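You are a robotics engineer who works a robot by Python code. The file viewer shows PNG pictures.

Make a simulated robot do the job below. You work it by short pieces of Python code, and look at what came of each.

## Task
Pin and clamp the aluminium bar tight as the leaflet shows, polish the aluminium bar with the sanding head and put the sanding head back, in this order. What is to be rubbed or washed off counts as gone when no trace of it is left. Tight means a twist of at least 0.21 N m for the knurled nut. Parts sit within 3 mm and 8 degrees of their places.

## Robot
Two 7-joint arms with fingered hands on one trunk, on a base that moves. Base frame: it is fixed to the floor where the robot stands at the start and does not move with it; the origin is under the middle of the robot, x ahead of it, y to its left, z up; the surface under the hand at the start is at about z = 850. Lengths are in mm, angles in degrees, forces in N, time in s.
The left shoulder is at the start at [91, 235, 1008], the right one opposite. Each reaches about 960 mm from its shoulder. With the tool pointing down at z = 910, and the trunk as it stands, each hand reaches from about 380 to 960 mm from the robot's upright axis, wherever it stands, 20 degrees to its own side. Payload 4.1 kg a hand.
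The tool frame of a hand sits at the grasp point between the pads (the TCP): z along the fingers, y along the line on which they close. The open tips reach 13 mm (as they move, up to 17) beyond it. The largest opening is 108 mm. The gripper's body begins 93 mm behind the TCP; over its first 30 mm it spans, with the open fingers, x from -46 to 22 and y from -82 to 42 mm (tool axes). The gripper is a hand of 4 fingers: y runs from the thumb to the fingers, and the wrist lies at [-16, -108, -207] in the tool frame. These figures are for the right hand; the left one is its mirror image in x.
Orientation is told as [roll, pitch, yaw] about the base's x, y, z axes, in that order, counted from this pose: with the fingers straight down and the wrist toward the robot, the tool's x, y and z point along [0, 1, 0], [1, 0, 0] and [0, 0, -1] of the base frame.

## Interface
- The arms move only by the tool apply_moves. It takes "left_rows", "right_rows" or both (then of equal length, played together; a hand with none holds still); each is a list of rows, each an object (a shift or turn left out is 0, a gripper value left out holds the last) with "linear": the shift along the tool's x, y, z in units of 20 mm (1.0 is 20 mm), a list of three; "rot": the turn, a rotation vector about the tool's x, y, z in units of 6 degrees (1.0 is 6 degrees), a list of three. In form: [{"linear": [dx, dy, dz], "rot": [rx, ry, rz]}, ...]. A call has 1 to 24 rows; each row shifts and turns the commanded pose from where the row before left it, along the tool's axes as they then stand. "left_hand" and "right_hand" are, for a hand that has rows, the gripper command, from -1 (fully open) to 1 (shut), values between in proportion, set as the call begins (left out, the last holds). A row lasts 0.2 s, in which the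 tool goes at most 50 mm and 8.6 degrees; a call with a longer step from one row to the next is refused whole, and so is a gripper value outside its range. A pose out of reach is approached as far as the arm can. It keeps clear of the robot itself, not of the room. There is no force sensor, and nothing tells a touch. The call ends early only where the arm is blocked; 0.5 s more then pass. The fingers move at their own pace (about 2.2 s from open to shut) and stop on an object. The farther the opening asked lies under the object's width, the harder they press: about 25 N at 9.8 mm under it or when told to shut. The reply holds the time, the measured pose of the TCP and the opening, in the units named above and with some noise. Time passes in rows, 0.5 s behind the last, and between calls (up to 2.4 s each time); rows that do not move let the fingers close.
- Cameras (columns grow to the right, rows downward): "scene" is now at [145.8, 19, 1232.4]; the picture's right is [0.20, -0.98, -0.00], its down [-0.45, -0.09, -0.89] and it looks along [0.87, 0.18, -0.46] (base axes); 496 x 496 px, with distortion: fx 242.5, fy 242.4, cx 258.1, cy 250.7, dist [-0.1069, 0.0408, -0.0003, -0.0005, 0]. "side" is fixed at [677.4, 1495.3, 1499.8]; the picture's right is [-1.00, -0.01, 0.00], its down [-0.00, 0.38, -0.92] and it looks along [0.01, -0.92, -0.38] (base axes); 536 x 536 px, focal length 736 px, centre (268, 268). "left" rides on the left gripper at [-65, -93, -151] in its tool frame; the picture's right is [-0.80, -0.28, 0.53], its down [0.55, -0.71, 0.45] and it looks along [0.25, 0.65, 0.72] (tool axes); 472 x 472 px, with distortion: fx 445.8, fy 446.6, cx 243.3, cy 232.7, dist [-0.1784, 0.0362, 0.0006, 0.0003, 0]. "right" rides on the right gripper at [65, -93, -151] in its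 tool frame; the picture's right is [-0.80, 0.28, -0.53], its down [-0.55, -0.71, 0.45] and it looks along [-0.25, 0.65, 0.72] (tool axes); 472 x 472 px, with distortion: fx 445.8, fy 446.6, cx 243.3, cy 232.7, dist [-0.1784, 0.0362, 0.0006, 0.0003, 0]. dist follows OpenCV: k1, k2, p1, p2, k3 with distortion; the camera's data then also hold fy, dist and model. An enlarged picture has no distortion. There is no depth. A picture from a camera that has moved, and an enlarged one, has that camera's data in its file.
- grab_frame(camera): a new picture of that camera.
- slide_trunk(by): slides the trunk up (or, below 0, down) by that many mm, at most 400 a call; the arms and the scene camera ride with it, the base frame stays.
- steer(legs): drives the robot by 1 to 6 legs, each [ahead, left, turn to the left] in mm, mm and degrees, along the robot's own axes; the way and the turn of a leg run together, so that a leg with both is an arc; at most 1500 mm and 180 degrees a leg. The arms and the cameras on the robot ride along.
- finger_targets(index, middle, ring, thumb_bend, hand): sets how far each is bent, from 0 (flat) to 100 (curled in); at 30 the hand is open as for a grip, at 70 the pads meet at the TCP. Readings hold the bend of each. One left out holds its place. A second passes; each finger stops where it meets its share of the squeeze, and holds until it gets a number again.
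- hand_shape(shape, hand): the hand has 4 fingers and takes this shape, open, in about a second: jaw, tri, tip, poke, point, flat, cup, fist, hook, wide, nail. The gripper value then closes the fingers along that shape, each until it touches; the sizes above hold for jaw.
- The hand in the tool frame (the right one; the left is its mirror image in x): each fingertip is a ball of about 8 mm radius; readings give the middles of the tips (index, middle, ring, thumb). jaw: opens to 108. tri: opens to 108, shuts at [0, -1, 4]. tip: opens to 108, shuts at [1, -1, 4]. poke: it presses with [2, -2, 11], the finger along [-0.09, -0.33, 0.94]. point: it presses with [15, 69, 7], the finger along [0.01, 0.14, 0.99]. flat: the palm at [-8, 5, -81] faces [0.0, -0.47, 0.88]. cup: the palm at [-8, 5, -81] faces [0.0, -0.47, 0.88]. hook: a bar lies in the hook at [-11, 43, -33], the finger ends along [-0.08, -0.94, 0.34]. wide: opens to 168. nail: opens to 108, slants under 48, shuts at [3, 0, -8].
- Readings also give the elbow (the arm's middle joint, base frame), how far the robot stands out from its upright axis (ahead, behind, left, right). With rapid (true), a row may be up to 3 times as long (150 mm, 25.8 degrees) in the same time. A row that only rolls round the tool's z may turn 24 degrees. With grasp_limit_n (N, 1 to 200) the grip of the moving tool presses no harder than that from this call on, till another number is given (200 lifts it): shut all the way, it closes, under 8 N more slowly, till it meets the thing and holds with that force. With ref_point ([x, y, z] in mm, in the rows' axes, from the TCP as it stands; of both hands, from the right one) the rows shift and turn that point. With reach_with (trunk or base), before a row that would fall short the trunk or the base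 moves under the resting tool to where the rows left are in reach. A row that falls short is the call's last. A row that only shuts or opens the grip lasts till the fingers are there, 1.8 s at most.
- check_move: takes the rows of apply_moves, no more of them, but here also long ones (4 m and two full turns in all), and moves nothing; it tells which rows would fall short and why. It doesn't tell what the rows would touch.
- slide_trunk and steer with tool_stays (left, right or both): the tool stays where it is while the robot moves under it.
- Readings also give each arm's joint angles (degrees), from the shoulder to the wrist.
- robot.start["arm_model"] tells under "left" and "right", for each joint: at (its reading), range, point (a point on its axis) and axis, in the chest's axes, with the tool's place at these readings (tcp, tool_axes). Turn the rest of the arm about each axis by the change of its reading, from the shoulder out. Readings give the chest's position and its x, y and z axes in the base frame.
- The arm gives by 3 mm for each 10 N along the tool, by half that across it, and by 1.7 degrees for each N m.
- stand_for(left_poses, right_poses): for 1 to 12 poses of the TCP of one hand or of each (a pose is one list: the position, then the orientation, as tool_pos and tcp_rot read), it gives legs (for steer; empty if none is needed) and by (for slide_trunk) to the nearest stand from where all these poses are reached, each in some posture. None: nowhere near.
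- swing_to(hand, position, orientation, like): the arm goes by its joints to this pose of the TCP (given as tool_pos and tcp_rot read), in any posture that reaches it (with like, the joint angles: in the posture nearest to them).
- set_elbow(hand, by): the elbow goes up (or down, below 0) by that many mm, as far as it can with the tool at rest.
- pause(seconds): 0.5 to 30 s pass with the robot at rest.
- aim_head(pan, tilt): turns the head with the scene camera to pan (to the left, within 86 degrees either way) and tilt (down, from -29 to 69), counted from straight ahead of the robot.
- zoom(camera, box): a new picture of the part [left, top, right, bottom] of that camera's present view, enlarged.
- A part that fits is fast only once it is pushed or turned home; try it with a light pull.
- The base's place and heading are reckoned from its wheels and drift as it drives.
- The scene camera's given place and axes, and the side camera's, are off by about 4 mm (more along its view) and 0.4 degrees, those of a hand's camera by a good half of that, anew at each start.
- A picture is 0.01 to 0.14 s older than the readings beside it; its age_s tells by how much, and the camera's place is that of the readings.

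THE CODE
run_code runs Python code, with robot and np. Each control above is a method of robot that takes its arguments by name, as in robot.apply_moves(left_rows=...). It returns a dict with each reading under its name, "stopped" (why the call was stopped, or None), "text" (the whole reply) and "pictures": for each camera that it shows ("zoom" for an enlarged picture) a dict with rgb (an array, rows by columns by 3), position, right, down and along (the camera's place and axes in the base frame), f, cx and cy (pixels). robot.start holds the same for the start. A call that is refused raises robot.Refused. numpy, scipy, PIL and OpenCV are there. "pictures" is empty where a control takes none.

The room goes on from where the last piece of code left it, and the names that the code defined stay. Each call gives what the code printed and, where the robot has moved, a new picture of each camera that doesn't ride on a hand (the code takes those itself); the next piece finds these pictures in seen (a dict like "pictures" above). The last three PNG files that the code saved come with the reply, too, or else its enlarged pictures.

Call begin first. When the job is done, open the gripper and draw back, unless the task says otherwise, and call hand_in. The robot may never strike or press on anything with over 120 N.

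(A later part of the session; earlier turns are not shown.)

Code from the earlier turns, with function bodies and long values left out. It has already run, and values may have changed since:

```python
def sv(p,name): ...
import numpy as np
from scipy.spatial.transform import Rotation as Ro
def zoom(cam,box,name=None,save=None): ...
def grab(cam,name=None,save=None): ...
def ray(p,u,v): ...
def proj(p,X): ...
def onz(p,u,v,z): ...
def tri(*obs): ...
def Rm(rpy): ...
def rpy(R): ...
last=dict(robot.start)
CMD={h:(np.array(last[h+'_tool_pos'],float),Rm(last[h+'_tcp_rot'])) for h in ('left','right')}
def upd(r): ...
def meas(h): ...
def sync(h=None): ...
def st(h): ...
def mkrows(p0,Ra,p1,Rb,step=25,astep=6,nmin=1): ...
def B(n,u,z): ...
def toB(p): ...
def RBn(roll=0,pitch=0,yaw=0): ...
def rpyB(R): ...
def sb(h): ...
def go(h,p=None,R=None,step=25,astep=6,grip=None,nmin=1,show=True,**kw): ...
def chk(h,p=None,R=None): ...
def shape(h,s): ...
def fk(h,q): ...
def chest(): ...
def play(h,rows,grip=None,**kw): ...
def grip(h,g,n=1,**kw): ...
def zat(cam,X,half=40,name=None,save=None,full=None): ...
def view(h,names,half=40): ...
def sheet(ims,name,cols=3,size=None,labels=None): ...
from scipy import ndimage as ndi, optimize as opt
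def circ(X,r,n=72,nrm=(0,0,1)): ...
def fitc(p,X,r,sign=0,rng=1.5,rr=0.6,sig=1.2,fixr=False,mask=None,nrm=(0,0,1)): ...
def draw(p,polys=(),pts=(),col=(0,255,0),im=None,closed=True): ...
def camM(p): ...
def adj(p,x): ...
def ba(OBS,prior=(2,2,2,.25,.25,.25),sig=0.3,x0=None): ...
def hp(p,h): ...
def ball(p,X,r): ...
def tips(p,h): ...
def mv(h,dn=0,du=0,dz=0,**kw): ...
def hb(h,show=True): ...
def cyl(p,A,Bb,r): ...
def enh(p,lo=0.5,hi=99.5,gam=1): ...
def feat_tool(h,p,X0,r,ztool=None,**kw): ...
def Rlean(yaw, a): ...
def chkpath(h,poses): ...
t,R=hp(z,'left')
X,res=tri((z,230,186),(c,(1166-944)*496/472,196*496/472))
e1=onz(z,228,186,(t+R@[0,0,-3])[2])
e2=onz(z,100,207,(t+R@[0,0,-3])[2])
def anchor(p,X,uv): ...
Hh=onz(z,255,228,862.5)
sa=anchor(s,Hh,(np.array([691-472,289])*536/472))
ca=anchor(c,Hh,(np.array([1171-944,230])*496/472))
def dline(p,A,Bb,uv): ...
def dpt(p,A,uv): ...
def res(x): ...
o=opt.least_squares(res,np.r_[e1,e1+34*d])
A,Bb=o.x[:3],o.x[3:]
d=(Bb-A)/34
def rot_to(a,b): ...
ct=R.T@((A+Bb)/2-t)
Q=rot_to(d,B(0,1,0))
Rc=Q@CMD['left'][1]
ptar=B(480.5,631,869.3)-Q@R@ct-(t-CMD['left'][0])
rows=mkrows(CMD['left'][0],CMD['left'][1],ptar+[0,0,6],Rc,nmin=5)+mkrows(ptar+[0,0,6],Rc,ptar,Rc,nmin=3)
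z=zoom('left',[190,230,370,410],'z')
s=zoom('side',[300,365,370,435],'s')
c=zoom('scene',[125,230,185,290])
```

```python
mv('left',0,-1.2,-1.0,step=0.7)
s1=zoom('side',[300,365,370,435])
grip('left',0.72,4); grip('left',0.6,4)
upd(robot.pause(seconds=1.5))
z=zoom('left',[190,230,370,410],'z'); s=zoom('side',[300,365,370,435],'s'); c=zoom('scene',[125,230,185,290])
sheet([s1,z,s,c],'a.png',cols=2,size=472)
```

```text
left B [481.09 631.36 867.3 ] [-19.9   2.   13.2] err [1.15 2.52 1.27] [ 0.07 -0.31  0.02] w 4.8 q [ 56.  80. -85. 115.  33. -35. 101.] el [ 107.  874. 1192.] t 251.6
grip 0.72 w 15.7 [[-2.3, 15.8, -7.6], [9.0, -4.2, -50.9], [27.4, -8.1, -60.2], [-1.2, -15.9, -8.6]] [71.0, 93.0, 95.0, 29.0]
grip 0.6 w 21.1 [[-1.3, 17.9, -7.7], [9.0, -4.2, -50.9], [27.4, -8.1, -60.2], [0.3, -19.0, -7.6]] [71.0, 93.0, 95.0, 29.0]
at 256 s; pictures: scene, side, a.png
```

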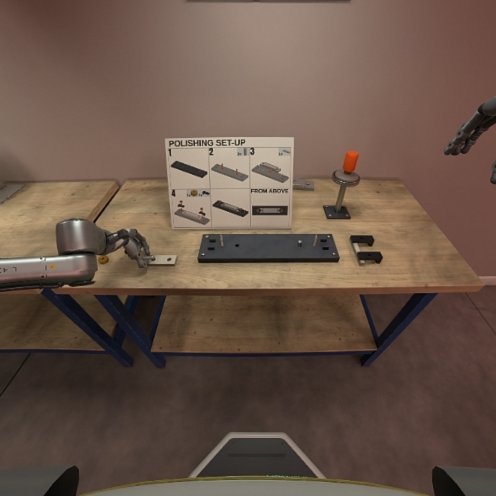

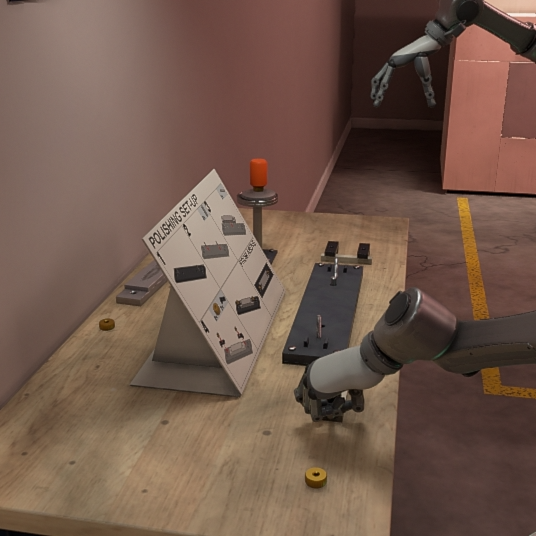

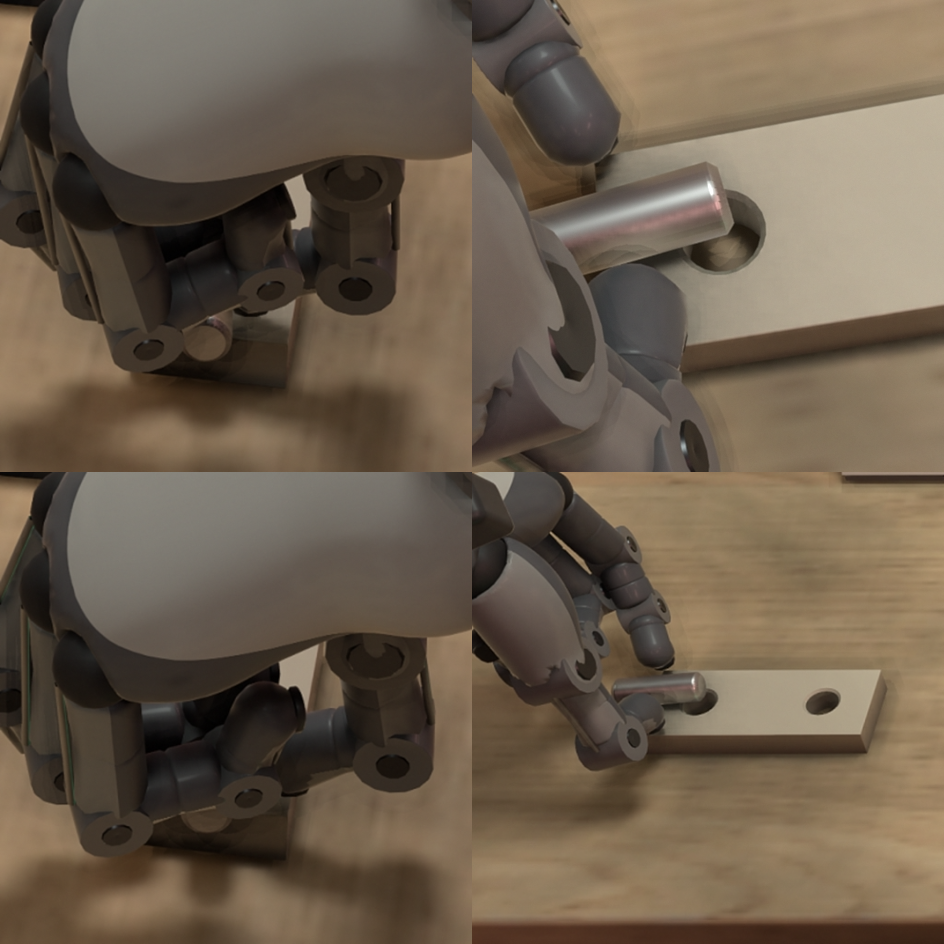

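```python
mv('left',0,0,40,step=5,show=False)
shape('left','tip'); grip('left',0.55); grip('left',0.55,3)
Rp=Rlean(0,45)
chkpath('left',[(B(481,643,895),Rp),(B(481,643,871),Rp)])
go('left',B(481,641,895),Rp,step=8,astep=4)
z=zoom('left',[240,230,400,390],'z'); s=zoom('side',[300,365,370,435],'s'); c=zoom('scene',[125,230,185,290])
sheet([z,s,c],'a.png',cols=3,size=472)
```

```text
[[0.1, 56.6, 3.1], [9.0, -4.2, -50.9], [27.4, -8.1, -60.2], [7.0, -59.0, 3.6]] 105.8 [32.0, 93.0, 95.0, 28.0]
grip 0.55 w 26.1 [[0.0, 17.7, 4.8], [9.0, -4.2, -50.9], [27.2, -7.8, -59.5], [1.5, -20.4, 4.1]] [62.0, 93.0, 95.0, 60.0]
grip 0.55 w 26.2 [[0.6, 18.4, 3.5], [9.0, -4.2, -50.9], [27.2, -7.8, -59.5], [1.7, -20.0, 3.5]] [61.0, 93.0, 95.0, 61.0]
every row is in reach
left fingertips at the last pose, as now bent (base frame): [[613.0, 536.0, 868.0], [599.0, 585.0, 901.0], [598.0, 604.0, 894.0], [575.0, 545.0, 868.0]]
left B [481.37 643.13 895.1 ] [-45.    0.1  -0.1] err [0.37 2.13 0.1 ] [ 0.   0.1 -0.1] w 26.2 q [  74.   83. -114.  104.   55.   14.   86.] el [ 113.  873. 1246.] t 264.3
at 264 s; pictures: scene, side, a.png
```

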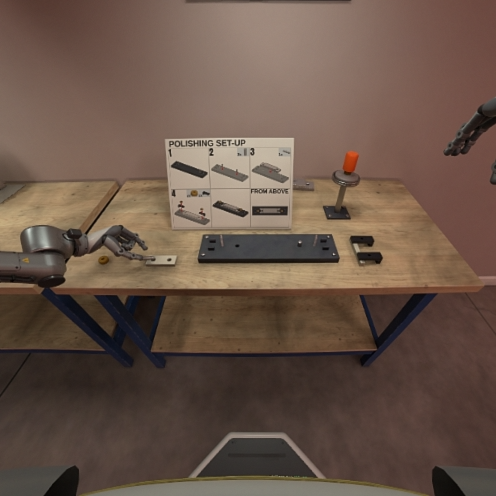

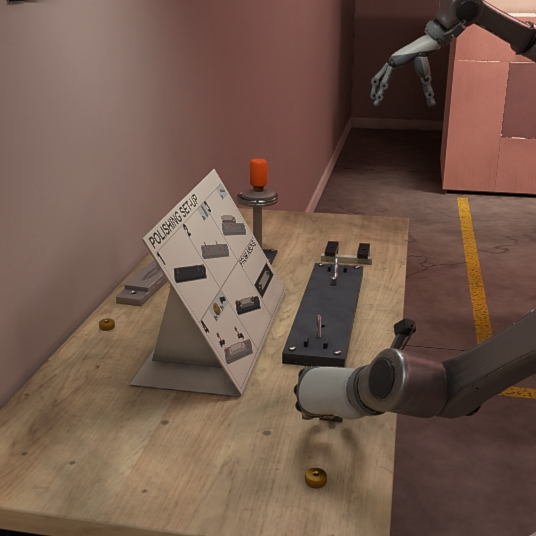

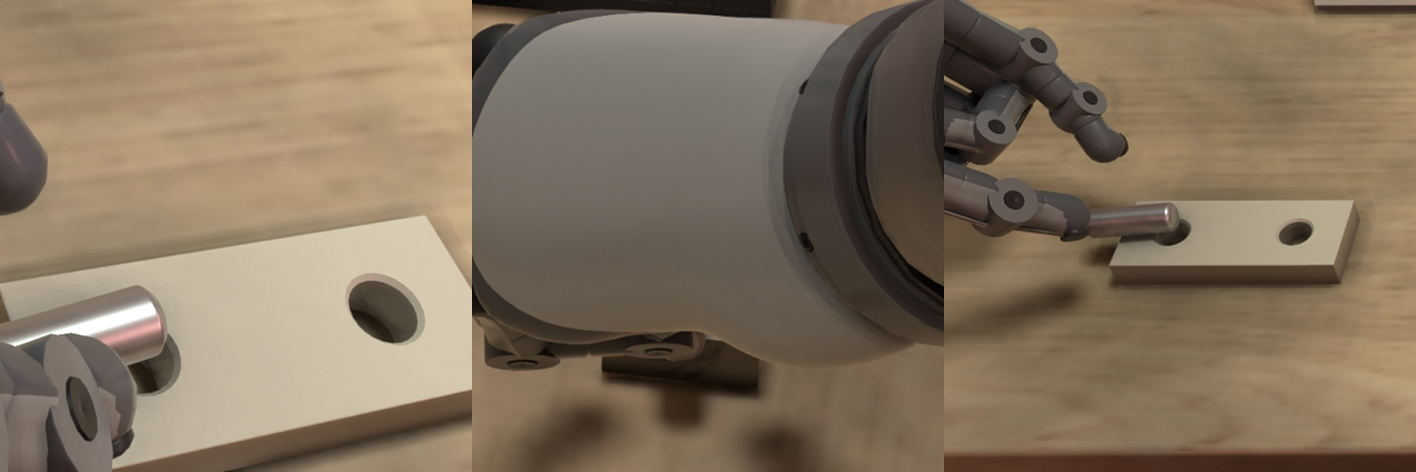

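```python
t,R=hp(z,'left'); print(toB(t),toB(onz(z,385,308,862)))
a=onz(z,141,323,868); b=onz(z,0,364,868); d=(b-a)/np.linalg.norm(b-a); print(toB(a),toB(d))
im0=draw(z,cyl(z,a,a+31*d,6))
gp=a+(31+1.5-6.5)*d+[0,0,0.3]
yaw=np.degrees(np.arctan2(*toB(d)[1::-1]))-90; print(toB(gp),yaw)
Rp=Rlean(yaw,45)
ptar=gp-Rp@[-0.7,-0.4,3.7]-B(0.4,2,0.4); print(toB(ptar))
go('left',ptar+[0,0,12],Rp,step=3)
go('left',ptar,Rp,step=2)
z=zoom('left',[210,240,350,380],'z'); c=zoom('scene',[120,235,170,285])
sheet([im0,draw(z,cyl(z,a,a+31*d,6)+[ball(z,X,7.5) for X in tips(z,'left')]),c],'a.png',cols=3,size=472); print(last['left_fingertips'])
```

```text
[482.13 643.81 894.07] [481.18 566.14 862.  ]
[483.36 616.78 868.  ] [-0.11  0.99  0.  ]
[480.47 642.62 868.3 ] 6.374328473357366
[480.12 643.75 870.02]
left B [479.77 647.2  882.6 ] [-45.1   0.1   6.4] err [-0.35  3.45  0.58] [-0.11  0.09  0.03] w 26.2 q [ 46.  84. -77. 108.  64.  -2.  74.] el [  70.  893. 1186.] t 265.7
left B [481.03 647.03 870.2 ] [-45.1   0.1   6.4] err [0.91 3.28 0.18] [-0.11  0.09  0.03] w 26.2 q [ 44.  82. -76. 107.  63.  -2.  74.] el [  72.  890. 1176.] t 267.3
[[0.6, 18.4, 3.5], [9.0, -4.2, -50.9], [27.2, -7.8, -59.5], [1.7, -20.0, 3.5]]
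at 267 s; pictures: scene, side, a.png
```

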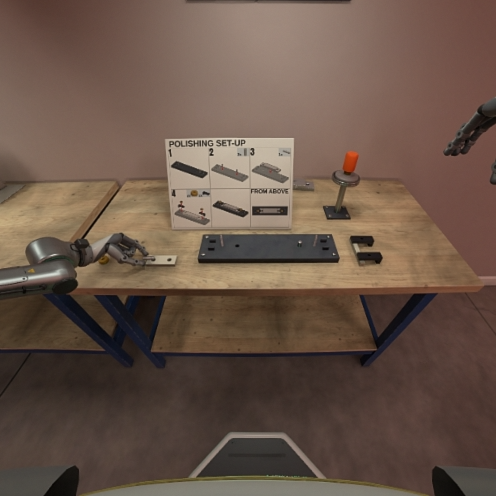

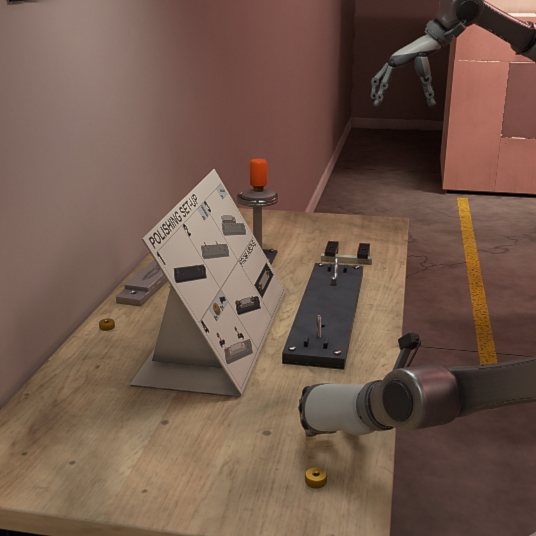

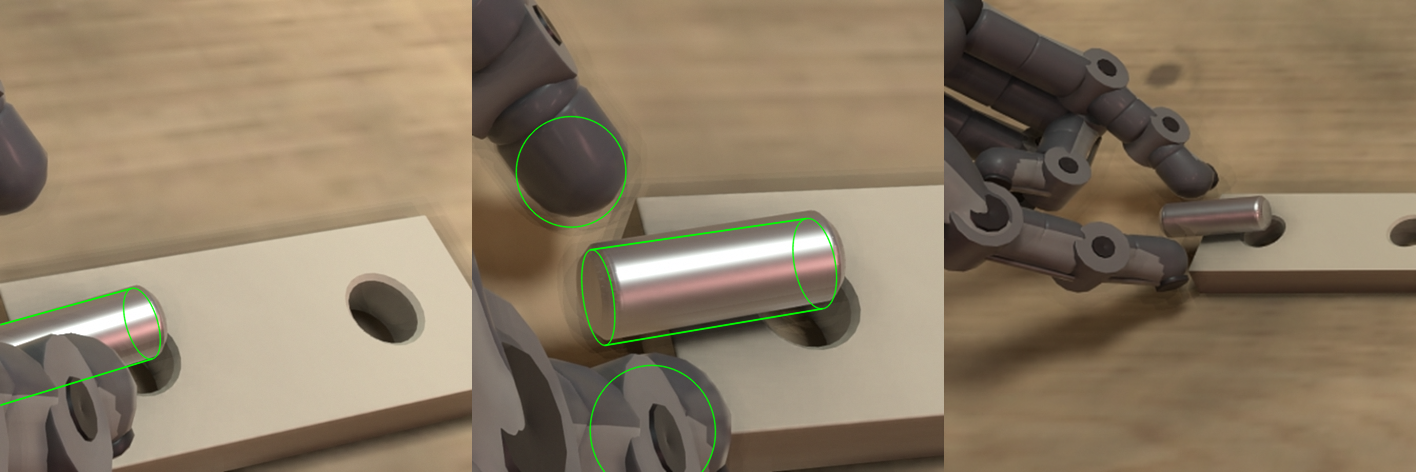

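```python
t,R=hp(z,'left')
aR=onz(z,821-472,258,868); aL=onz(z,607-472,292,868); print(np.linalg.norm(aR-aL))
k=496/472
ca=anchor(c,aR,np.array([1263-944,213])*k); print(proj(ca,aL)/k+[944,0])
X,res=tri((z,573-472,163),(ca,(1192-944)*k,178*k)); print('index',toB(X),res,R.T@(X-t))
print('pin L shoulder',toB(aL),'tips',[toB(x) for x in tips(z,'left')])
print('thumb by scene at z',toB(onz(ca,(1168-944)*k,260*k,868)))
```

```text
30.90016985107999
[1169.8  220.5]
index [502.38 646.44 866.37] [0.08 0.08] [ 0.65 20.52  5.25]
pin L shoulder [480.54 646.18 868.  ] tips [array([500.14, 647.4 , 867.64]), array([472.87, 689.06, 900.22]), array([467.23, 707.51, 893.45]), array([461.89, 644.  , 866.89])]
thumb by scene at z [462.49 640.62 868.  ]
at 267 s; pictures: none, as the robot has not moved
```

```python
mv('left',0.7,-2.0,0.4,step=1)
grip('left',1.0,grasp_limit_n=6); grip('left',1.0,3)
ims=[zoom('left',[210,240,350,380]),zoom('scene',[120,235,170,285])]
mv('left',0,0,5,step=1.5); print(last['left_fingertips'])
ims+=[zoom('left',[210,240,350,380]),zoom('scene',[120,235,170,285])]
upd(robot.pause(seconds=6)); print(last['left_fingertips'])
ims+=[zoom('left',[210,240,350,380],'z'),zoom('scene',[120,235,170,285],'c')]
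sheet(ims[0::2]+ims[1::2],'a.png',cols=3,size=472)
```

```text
left B [480.77 644.64 870.2 ] [-45.    0.2   6.2] err [-0.05  2.89 -0.22] [-0.02  0.2  -0.17] w 23.9 q [ 44.  82. -75. 107.  63.  -3.  74.] el [  69.  890. 1173.] t 268.9
grip 1.0 w 6.3 [[-1.2, 7.6, 4.0], [9.0, -3.9, -56.8], [26.8, -6.7, -65.1], [0.0, -15.8, 4.2]] [69.0, 97.0, 98.0, 65.0]
grip 1.0 w 5.4 [[-1.2, 7.6, 4.0], [9.5, -3.6, -63.4], [26.4, -6.2, -70.1], [0.0, -15.8, 4.2]] [69.0, 100.0, 100.0, 66.0]
left B [479.51 643.28 873.3 ] [-44.9   0.3   6.3] err [-1.31  1.53 -2.12] [ 0.07  0.31 -0.07] w 5.4 q [ 44.  83. -75. 108.  63.  -3.  74.] el [  70.  892. 1177.] t 272.1
[[-1.2, 7.6, 4.0], [9.5, -3.6, -63.4], [27.0, -5.7, -71.0], [0.0, -15.8, 4.2]]
[[-1.2, 7.6, 4.0], [9.5, -3.6, -63.4], [27.6, -4.5, -71.1], [0.0, -15.8, 4.2]]
at 278 s; pictures: scene, side, a.png
```

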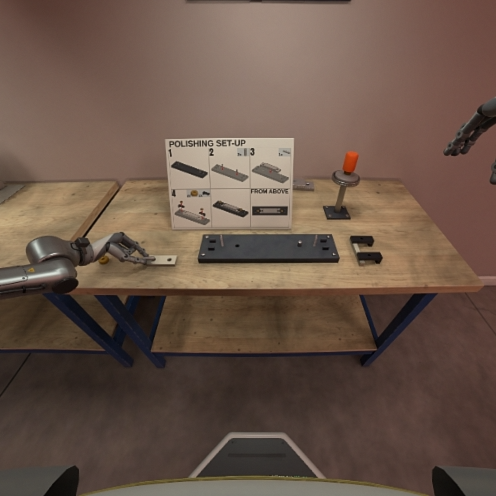

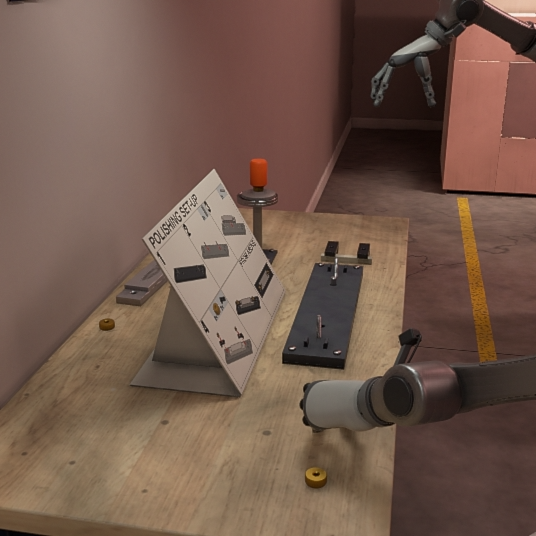

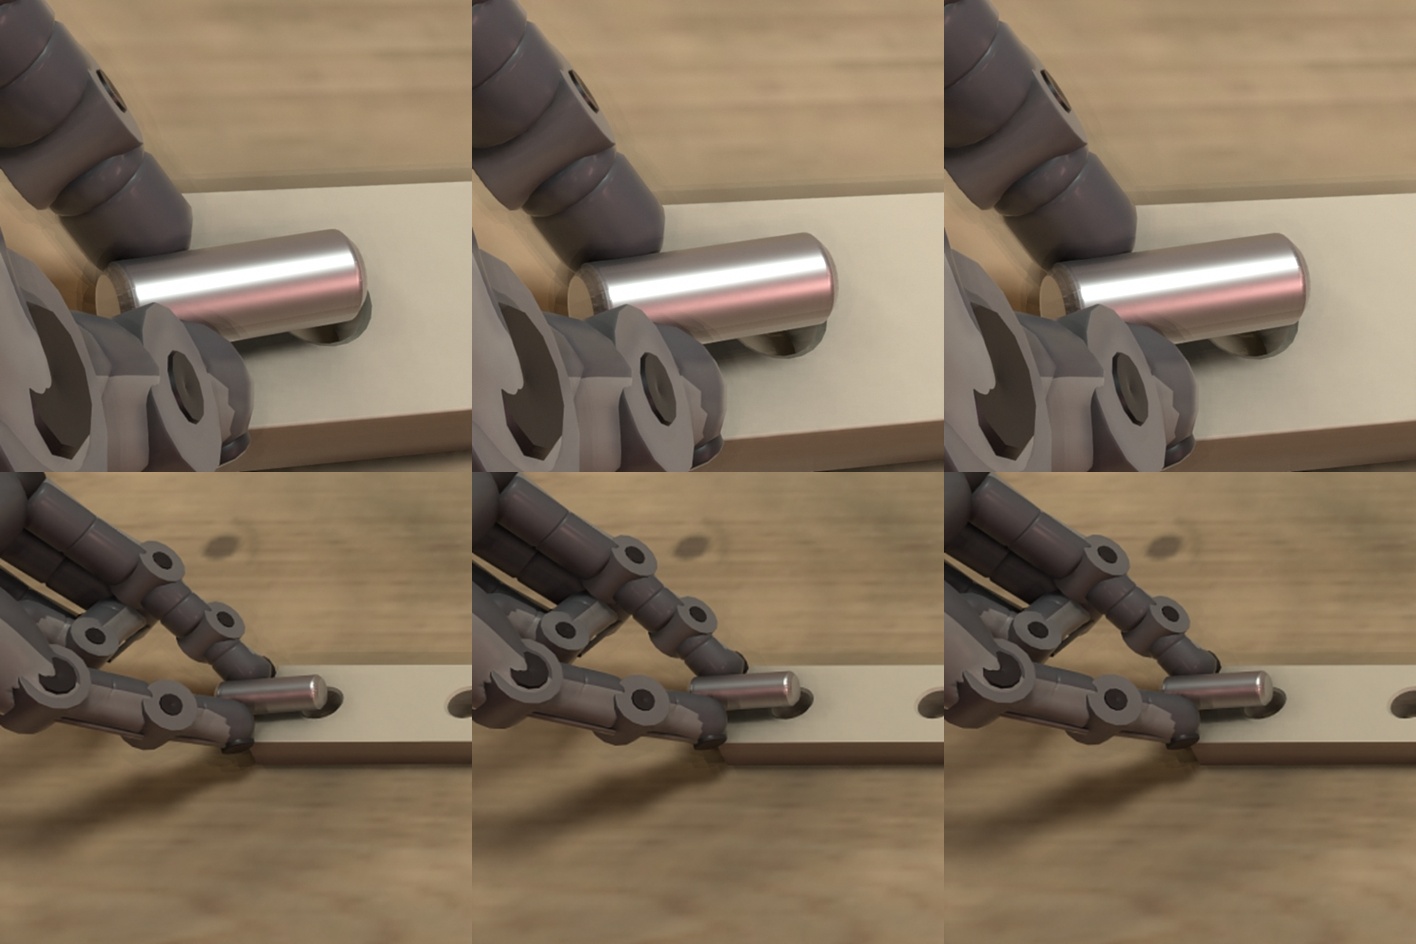

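```python
mv('left',0,0,12,step=3); ims=[zoom('left',[210,240,350,380])]
Ri=Rlean(-75,-45)
W=[(B(500,600,915),Rlean(-10,20)),(B(510,570,920),Rlean(-35,-10)),(B(515,545,920),Rlean(-60,-35)),(B(515,530,920),Ri)]
r=chkpath('left',W+[(B(520,440,960),Ri),(B(533,359,950),Ri),(B(533,359,895),Ri)])
if 'every row' in r['text']:
    for p,R in W:
        go('left',p,R,step=8,astep=4); ims.append(zoom('left',[210,240,350,380])); print(last['left_fingertips'])
        if last['left_gripper_width']<3: break
    ims.append(zat('side',meas('left')[0],35))
sheet(ims,'a.png',cols=3,size=472)
```

```text
left B [481.72 642.89 887.6 ] [-45.    0.    6.3] err [0.9  1.14 0.18] [-0.   -0.   -0.07] w 6.7 q [ 43.  84. -71. 109.  70.  -6.  68.] el [  65.  894. 1177.] t 279.4
every row is in reach
left fingertips at the last pose, as now bent (base frame): [[596.0, 244.0, 891.0], [554.0, 254.0, 946.0], [561.0, 257.0, 964.0], [593.0, 267.0, 893.0]]
left B [499.33 601.68 915.3 ] [-20.1   0.2  -9.9] err [-0.67  1.68  0.3 ] [-0.06  0.21  0.1 ] w 5.6 q [ 64.  80. -82. 112.  68. -28.  56.] el [ 121.  868. 1215.] t 281.5
[[-0.5, 8.7, 4.7], [9.5, -3.6, -63.4], [27.6, -4.5, -71.1], [0.4, -14.6, 3.4]]
left B [511.58 572.47 920.5 ] [ 10.    0.  -34.7] err [1.58 2.47 0.5 ] [-0.  -0.   0.3] w 5.0 q [ 70.  74. -86. 116.  51. -42.  39.] el [ 162.  843. 1220.] t 284.8
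[[-1.8, 8.8, 5.0], [9.5, -3.6, -63.4], [27.6, -4.5, -71.1], [0.4, -14.6, 3.4]]
left B [515.26 547.51 920.1 ] [ 35.   -0.1 -59.9] err [0.26 2.51 0.1 ] [-0.09 -0.05  0.1 ] w 5.0 q [ 66.  73. -88. 120.  23. -38.  27.] el [ 161.  844. 1191.] t 287.1
[[-1.8, 8.8, 5.0], [9.5, -3.6, -63.4], [27.6, -4.5, -71.1], [0.4, -14.6, 3.4]]
left B [515.57 532.7  919.5 ] [ 45.1   0.  -75. ] err [ 0.57  2.7  -0.5 ] [ 0.03 -0.1  -0.  ] w 5.0 q [ 60.  74. -86. 118.  10. -27.  19.] el [ 146.  856. 1174.] t 288.5
[[-1.8, 8.8, 5.0], [9.5, -3.6, -63.4], [27.6, -4.5, -71.1], [0.4, -14.6, 3.4]]
at 288 s; pictures: scene, side, a.png
```

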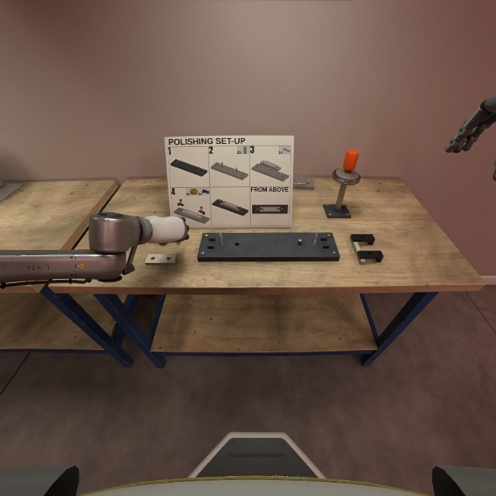

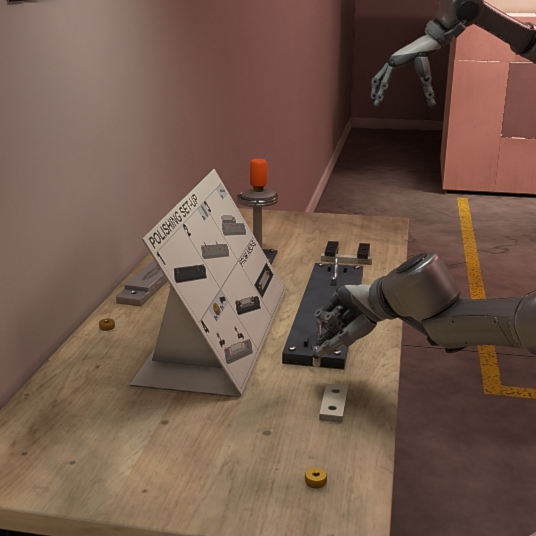

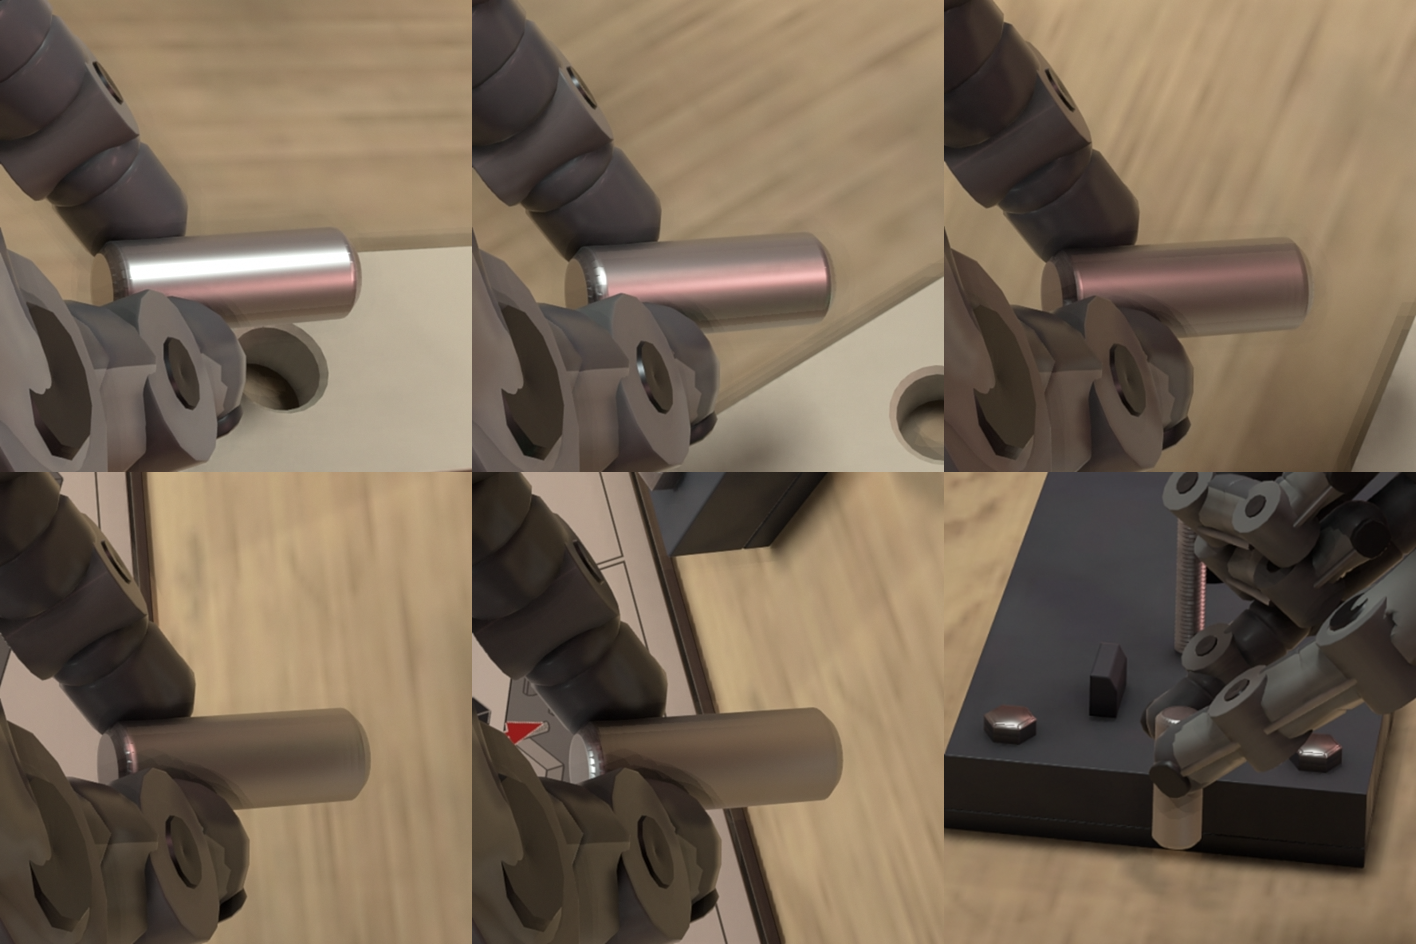

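```python
go('left',B(515,525,960),step=8,show=False)
tool_pin=np.array([-0.7,-3,4.2])
ptar=B(533,359.2,0)-CMD['left'][1]@tool_pin-B(0.5,2,0); print(toB(ptar))
go('left',[ptar[0],ptar[1],960],step=10); print(last['left_fingertips'])
go('left',[ptar[0],ptar[1],915],step=6); print(last['left_fingertips'])
z=zoom('left',[240,250,400,410],'z'); s=zoom('side',[290,285,360,355],'s'); c=zoom('scene',[205,205,265,265],'c')
sheet([enh(z,gam=.7),enh(s,gam=.7),c],'a.png',cols=3,size=536)
```

```text
[530.89 353.66   3.46]
left B [531.76 356.08 960.  ] [ 45.3  -0.1 -75. ] err [0.88 2.42 0.  ] [-0.02 -0.32  0.  ] w 5.1 q [ 73.  52. -88. 117.  18. -47.  23.] el [ 258.  743. 1169.] t 294.4
[[-0.7, 9.2, 5.3], [9.5, -3.6, -63.4], [27.6, -4.5, -71.1], [0.4, -14.6, 3.4]]
left B [532.69 357.07 915.  ] [ 45.3  -0.1 -75.1] err [1.8  3.41 0.  ] [-0.02 -0.32 -0.1 ] w 5.8 q [ 68.  50. -87. 114.  12. -46.  23.] el [ 252.  736. 1136.] t 297.3
[[-0.7, 9.2, 5.3], [9.5, -3.6, -63.4], [27.6, -4.5, -71.1], [0.1, -15.5, 1.9]]
at 297 s; pictures: scene, side, a.png
```

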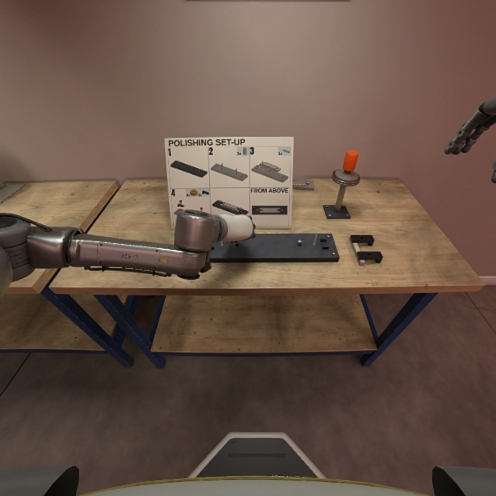

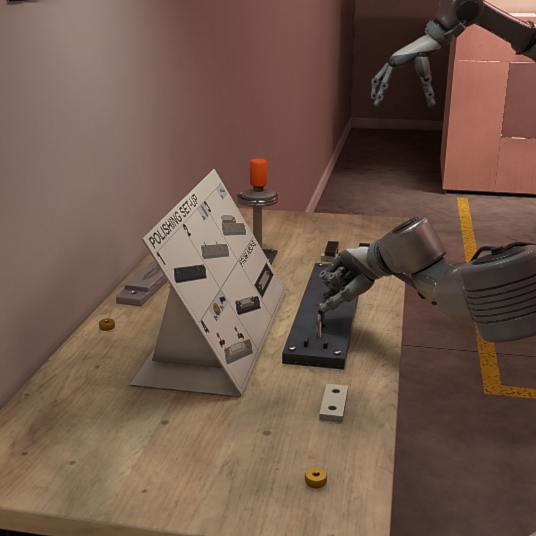

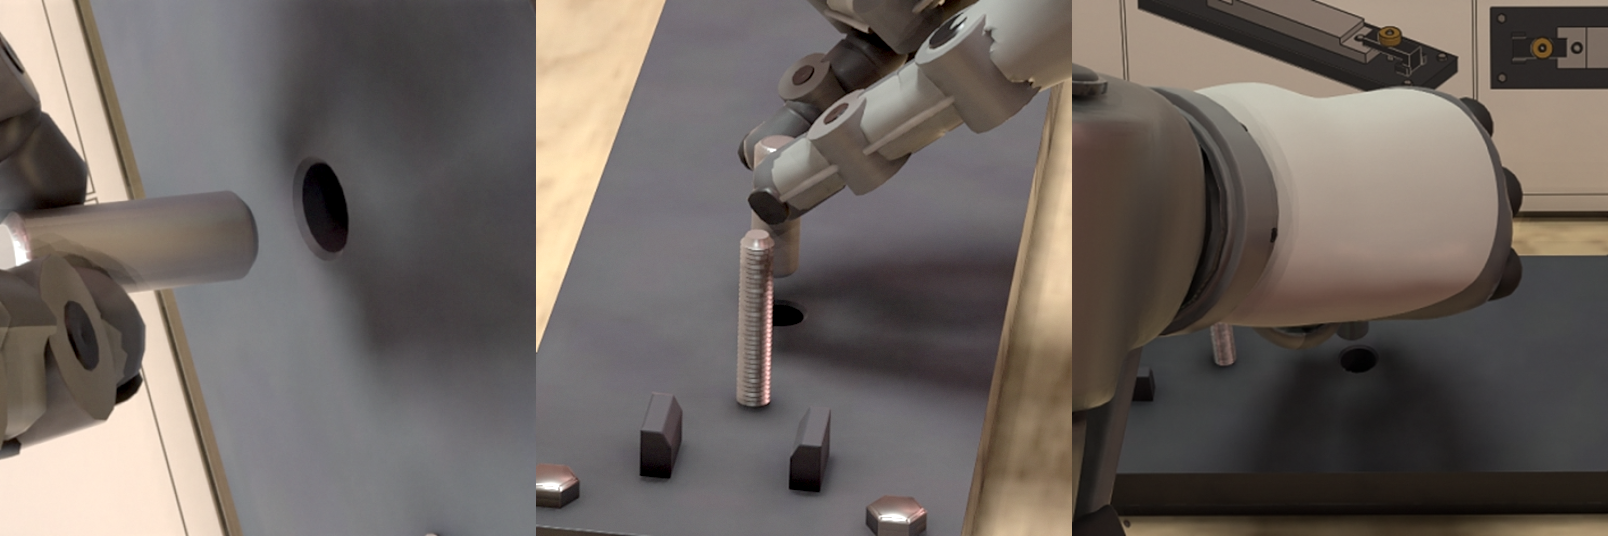

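```python
kz=472/536; kc=496/536
Hh=onz(z,320*kz,208*kz,873); t,R=hp(z,'left'); print(toB(Hh))
sa=anchor(s,Hh,(242,314)); ca=anchor(c,Hh,np.array([286,359])*kc)
def res(x):
    A,Bb=x[:3],x[3:]  # A bottom shoulder, Bb top shoulder
    return np.r_[dpt(z,A,np.array([234,234])*kz),dline(z,A,Bb,np.array([60,251.5])*kz),dpt(sa,A,(239.5,266)),dpt(sa,Bb,(241,150))*[1,.3],dpt(ca,A,np.array([280,330])*kc)*[1,.3],np.linalg.norm(A-Bb)-31]
o=opt.least_squares(res,np.r_[Hh+[0,0,13],Hh+[0,0,44]]); A,Bb=o.x[:3],o.x[3:]; print(o.fun,toB(A-Hh),toB(Bb-Hh))
sheet([draw(q,cyl(q,A,Bb,6)+[circ(Hh,7.2)],im=enh(q,gam=.7)) for q in (z,sa,ca)],'a.png',cols=3,size=536)
```

```text
[529.89 362.06 873.  ]
[-0.07 -0.12  0.01 -0.01  0.1   0.   -0.08 -0.1  -0.08 -0.02] [ 0.83  1.38 13.61] [ 1.52 -0.24 44.54]
at 297 s; pictures: a.png
```

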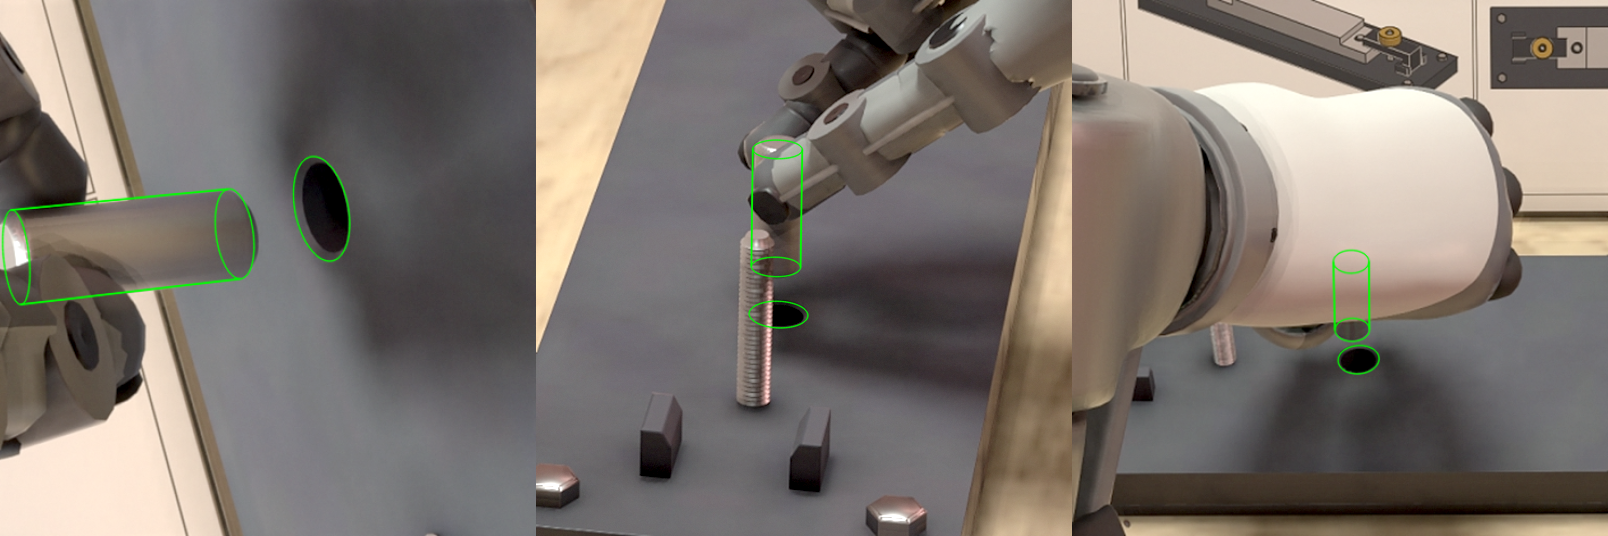

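```python
Q=rot_to(Bb-A,[0,0,1]); p0,Rc=CMD['left']
dp=(np.array([Hh[0],Hh[1],A[2]-9])+Q@(t-A))-t
go('left',p0+dp,Q@Rc,step=2,astep=1)
z=zoom('left',[240,250,380,390],'z'); s=zoom('side',[295,295,350,350],'s'); c=zoom('scene',[215,220,260,265],'c')
sheet([enh(z,gam=.7),enh(s,gam=.7),enh(c,gam=.6)],'a.png',cols=3,size=536)
```

```text
left B [530.85 357.12 907.  ] [ 45.3  -3.2 -74.9] err [1.43 3.35 0.79] [-0.03  0.17  0.1 ] w 5.8 q [ 64.  50. -86. 113.   6. -44.  26.] el [ 240.  748. 1117.] t 298.8
at 299 s; pictures: scene, side, a.png
```

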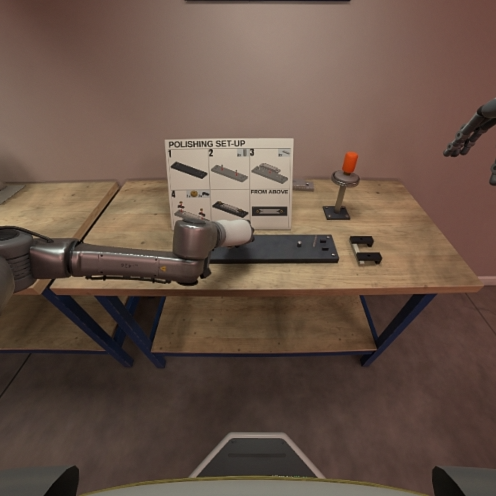

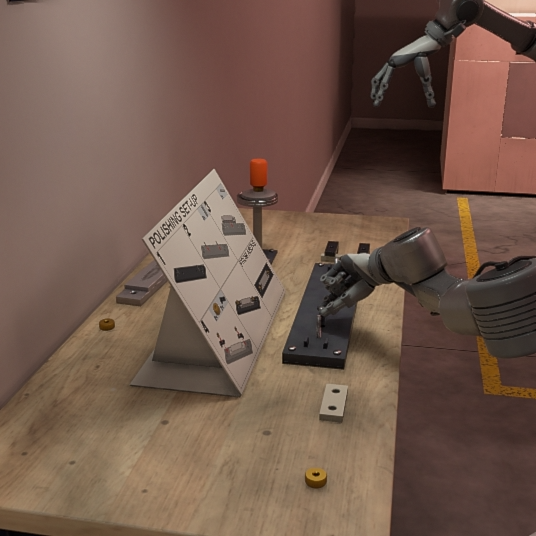

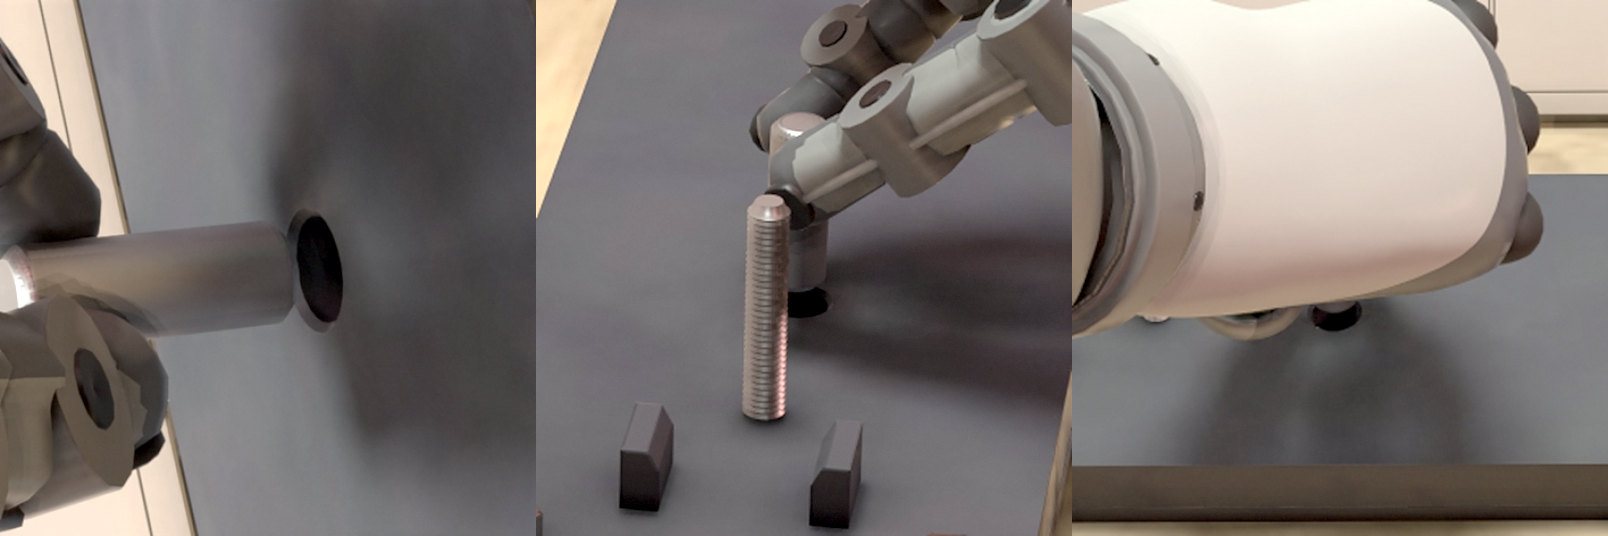

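```python
Hh=onz(z,315*kz,271*kz,872); t,R=hp(z,'left'); print(toB(Hh))
sa=anchor(s,Hh,(797-536,301)); ca=anchor(c,Hh,np.array([1336-1072,314])*kc)
def res(x):
    A,Bb=x[:3],x[3:]
    return np.r_[dpt(z,A,np.array([272,271])*kz),dline(z,A,Bb,np.array([60,290])*kz),dpt(sa,A,(796.5-536,277)),dpt(sa,Bb,(800-536,127))*[1,.3],np.linalg.norm(A-Bb)-31]
o=opt.least_squares(res,np.r_[Hh+[0,0,5],Hh+[0,0,36]]); A,Bb=o.x[:3],o.x[3:]; print(o.fun,toB(A-Hh),toB(Bb-Hh))
sheet([draw(q,cyl(q,A,Bb,6)+[circ(Hh,7.2),np.array([Hh,Hh+[0,0,40]])],im=enh(q,gam=.7)) for q in (z,sa,ca)],'a.png',cols=3,size=536)
```

```text
[534.07 360.56 872.  ]
[ 0.23  0.05 -0.01 -0.05 -0.27 -0.01  0.1   0.03] [ 0.37 -0.6   5.14] [ 0.62 -1.33 36.16]
at 299 s; pictures: a.png
```

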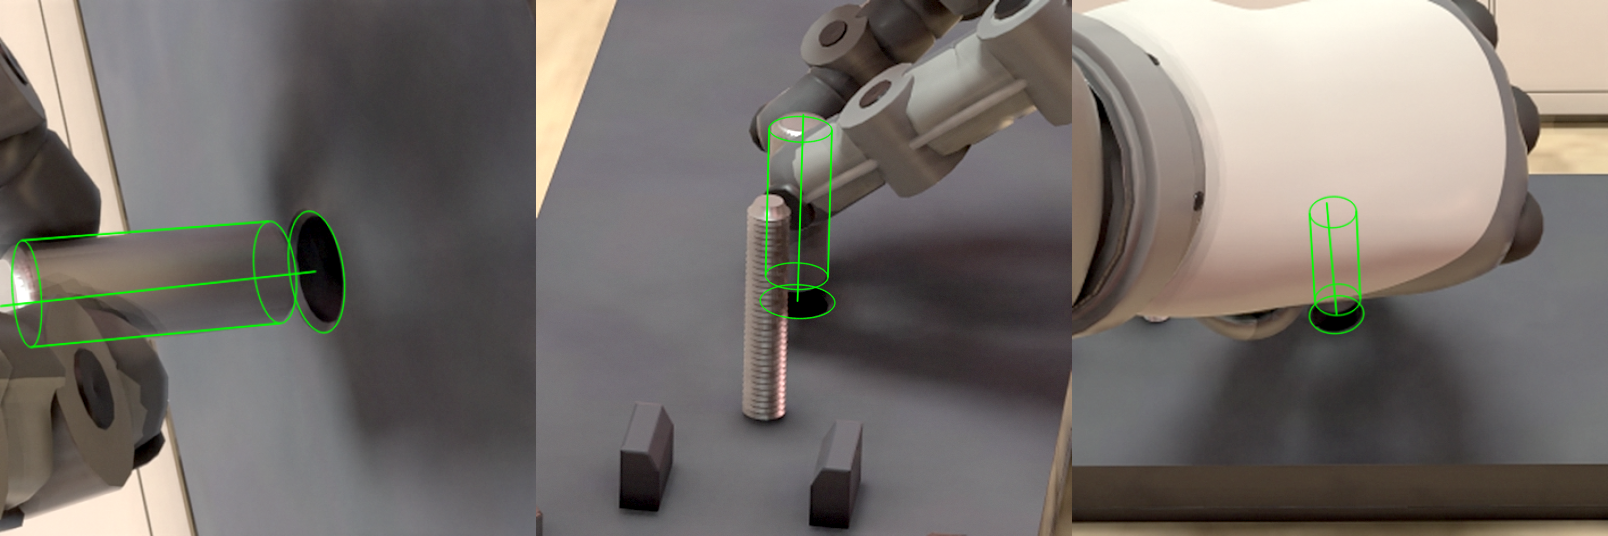

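```python
Q=rot_to(Bb-A,[0,0,1]); p0,Rc=CMD['left']
dp=(np.array([Hh[0],Hh[1],A[2]-1.5])+Q@(t-A))-t
go('left',p0+dp,Q@Rc,step=1,astep=1)
ims=[]
for dz in (-5,-4,-4):
    mv('left',0,0,dz,step=1); print(last['left_fingertips'])
    ims+=[enh(zoom('left',[230,250,370,390]),gam=.7),enh(zoom('side',[295,295,350,350]),gam=.6)]
sheet(ims[0::2]+ims[1::2],'a.png',cols=3,size=472)
```

```text
left B [529.59 356.78 907.1 ] [ 45.7  -4.6 -75. ] err [0.79 1.68 2.38] [ 0.07 -0.11  0.03] w 5.8 q [ 62.  50. -85. 113.   4. -43.  27.] el [ 240.  751. 1109.] t 299.9
left B [530.39 358.97 901.1 ] [ 45.7  -4.6 -75. ] err [1.59 3.87 1.38] [ 0.07 -0.11  0.03] w 5.8 q [ 61.  50. -85. 112.   3. -42.  27.] el [ 237.  752. 1104.] t 301.4
[[-0.7, 9.2, 5.3], [9.5, -3.6, -63.4], [27.6, -4.5, -71.1], [0.1, -15.5, 1.9]]
left B [531.11 358.4  896.1 ] [ 45.7  -4.6 -75. ] err [2.31 3.29 0.38] [ 0.07 -0.11  0.03] w 5.8 q [ 61.  50. -84. 112.   3. -42.  27.] el [ 237.  753. 1101.] t 302.7
[[-0.7, 9.2, 5.3], [9.5, -3.6, -63.4], [27.6, -4.5, -71.1], [0.1, -15.5, 1.9]]
left B [529.9  358.88 892.5 ] [ 45.7  -4.6 -75. ] err [1.1  3.77 0.78] [ 0.07 -0.11  0.03] w 5.6 q [ 60.  49. -84. 111.   2. -42.  27.] el [ 237.  749. 1098.] t 303.8
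[[-0.7, 9.2, 5.3], [9.5, -3.6, -63.4], [27.6, -4.5, -71.1], [-0.4, -13.4, 3.5]]
at 304 s; pictures: scene, side, a.png
```

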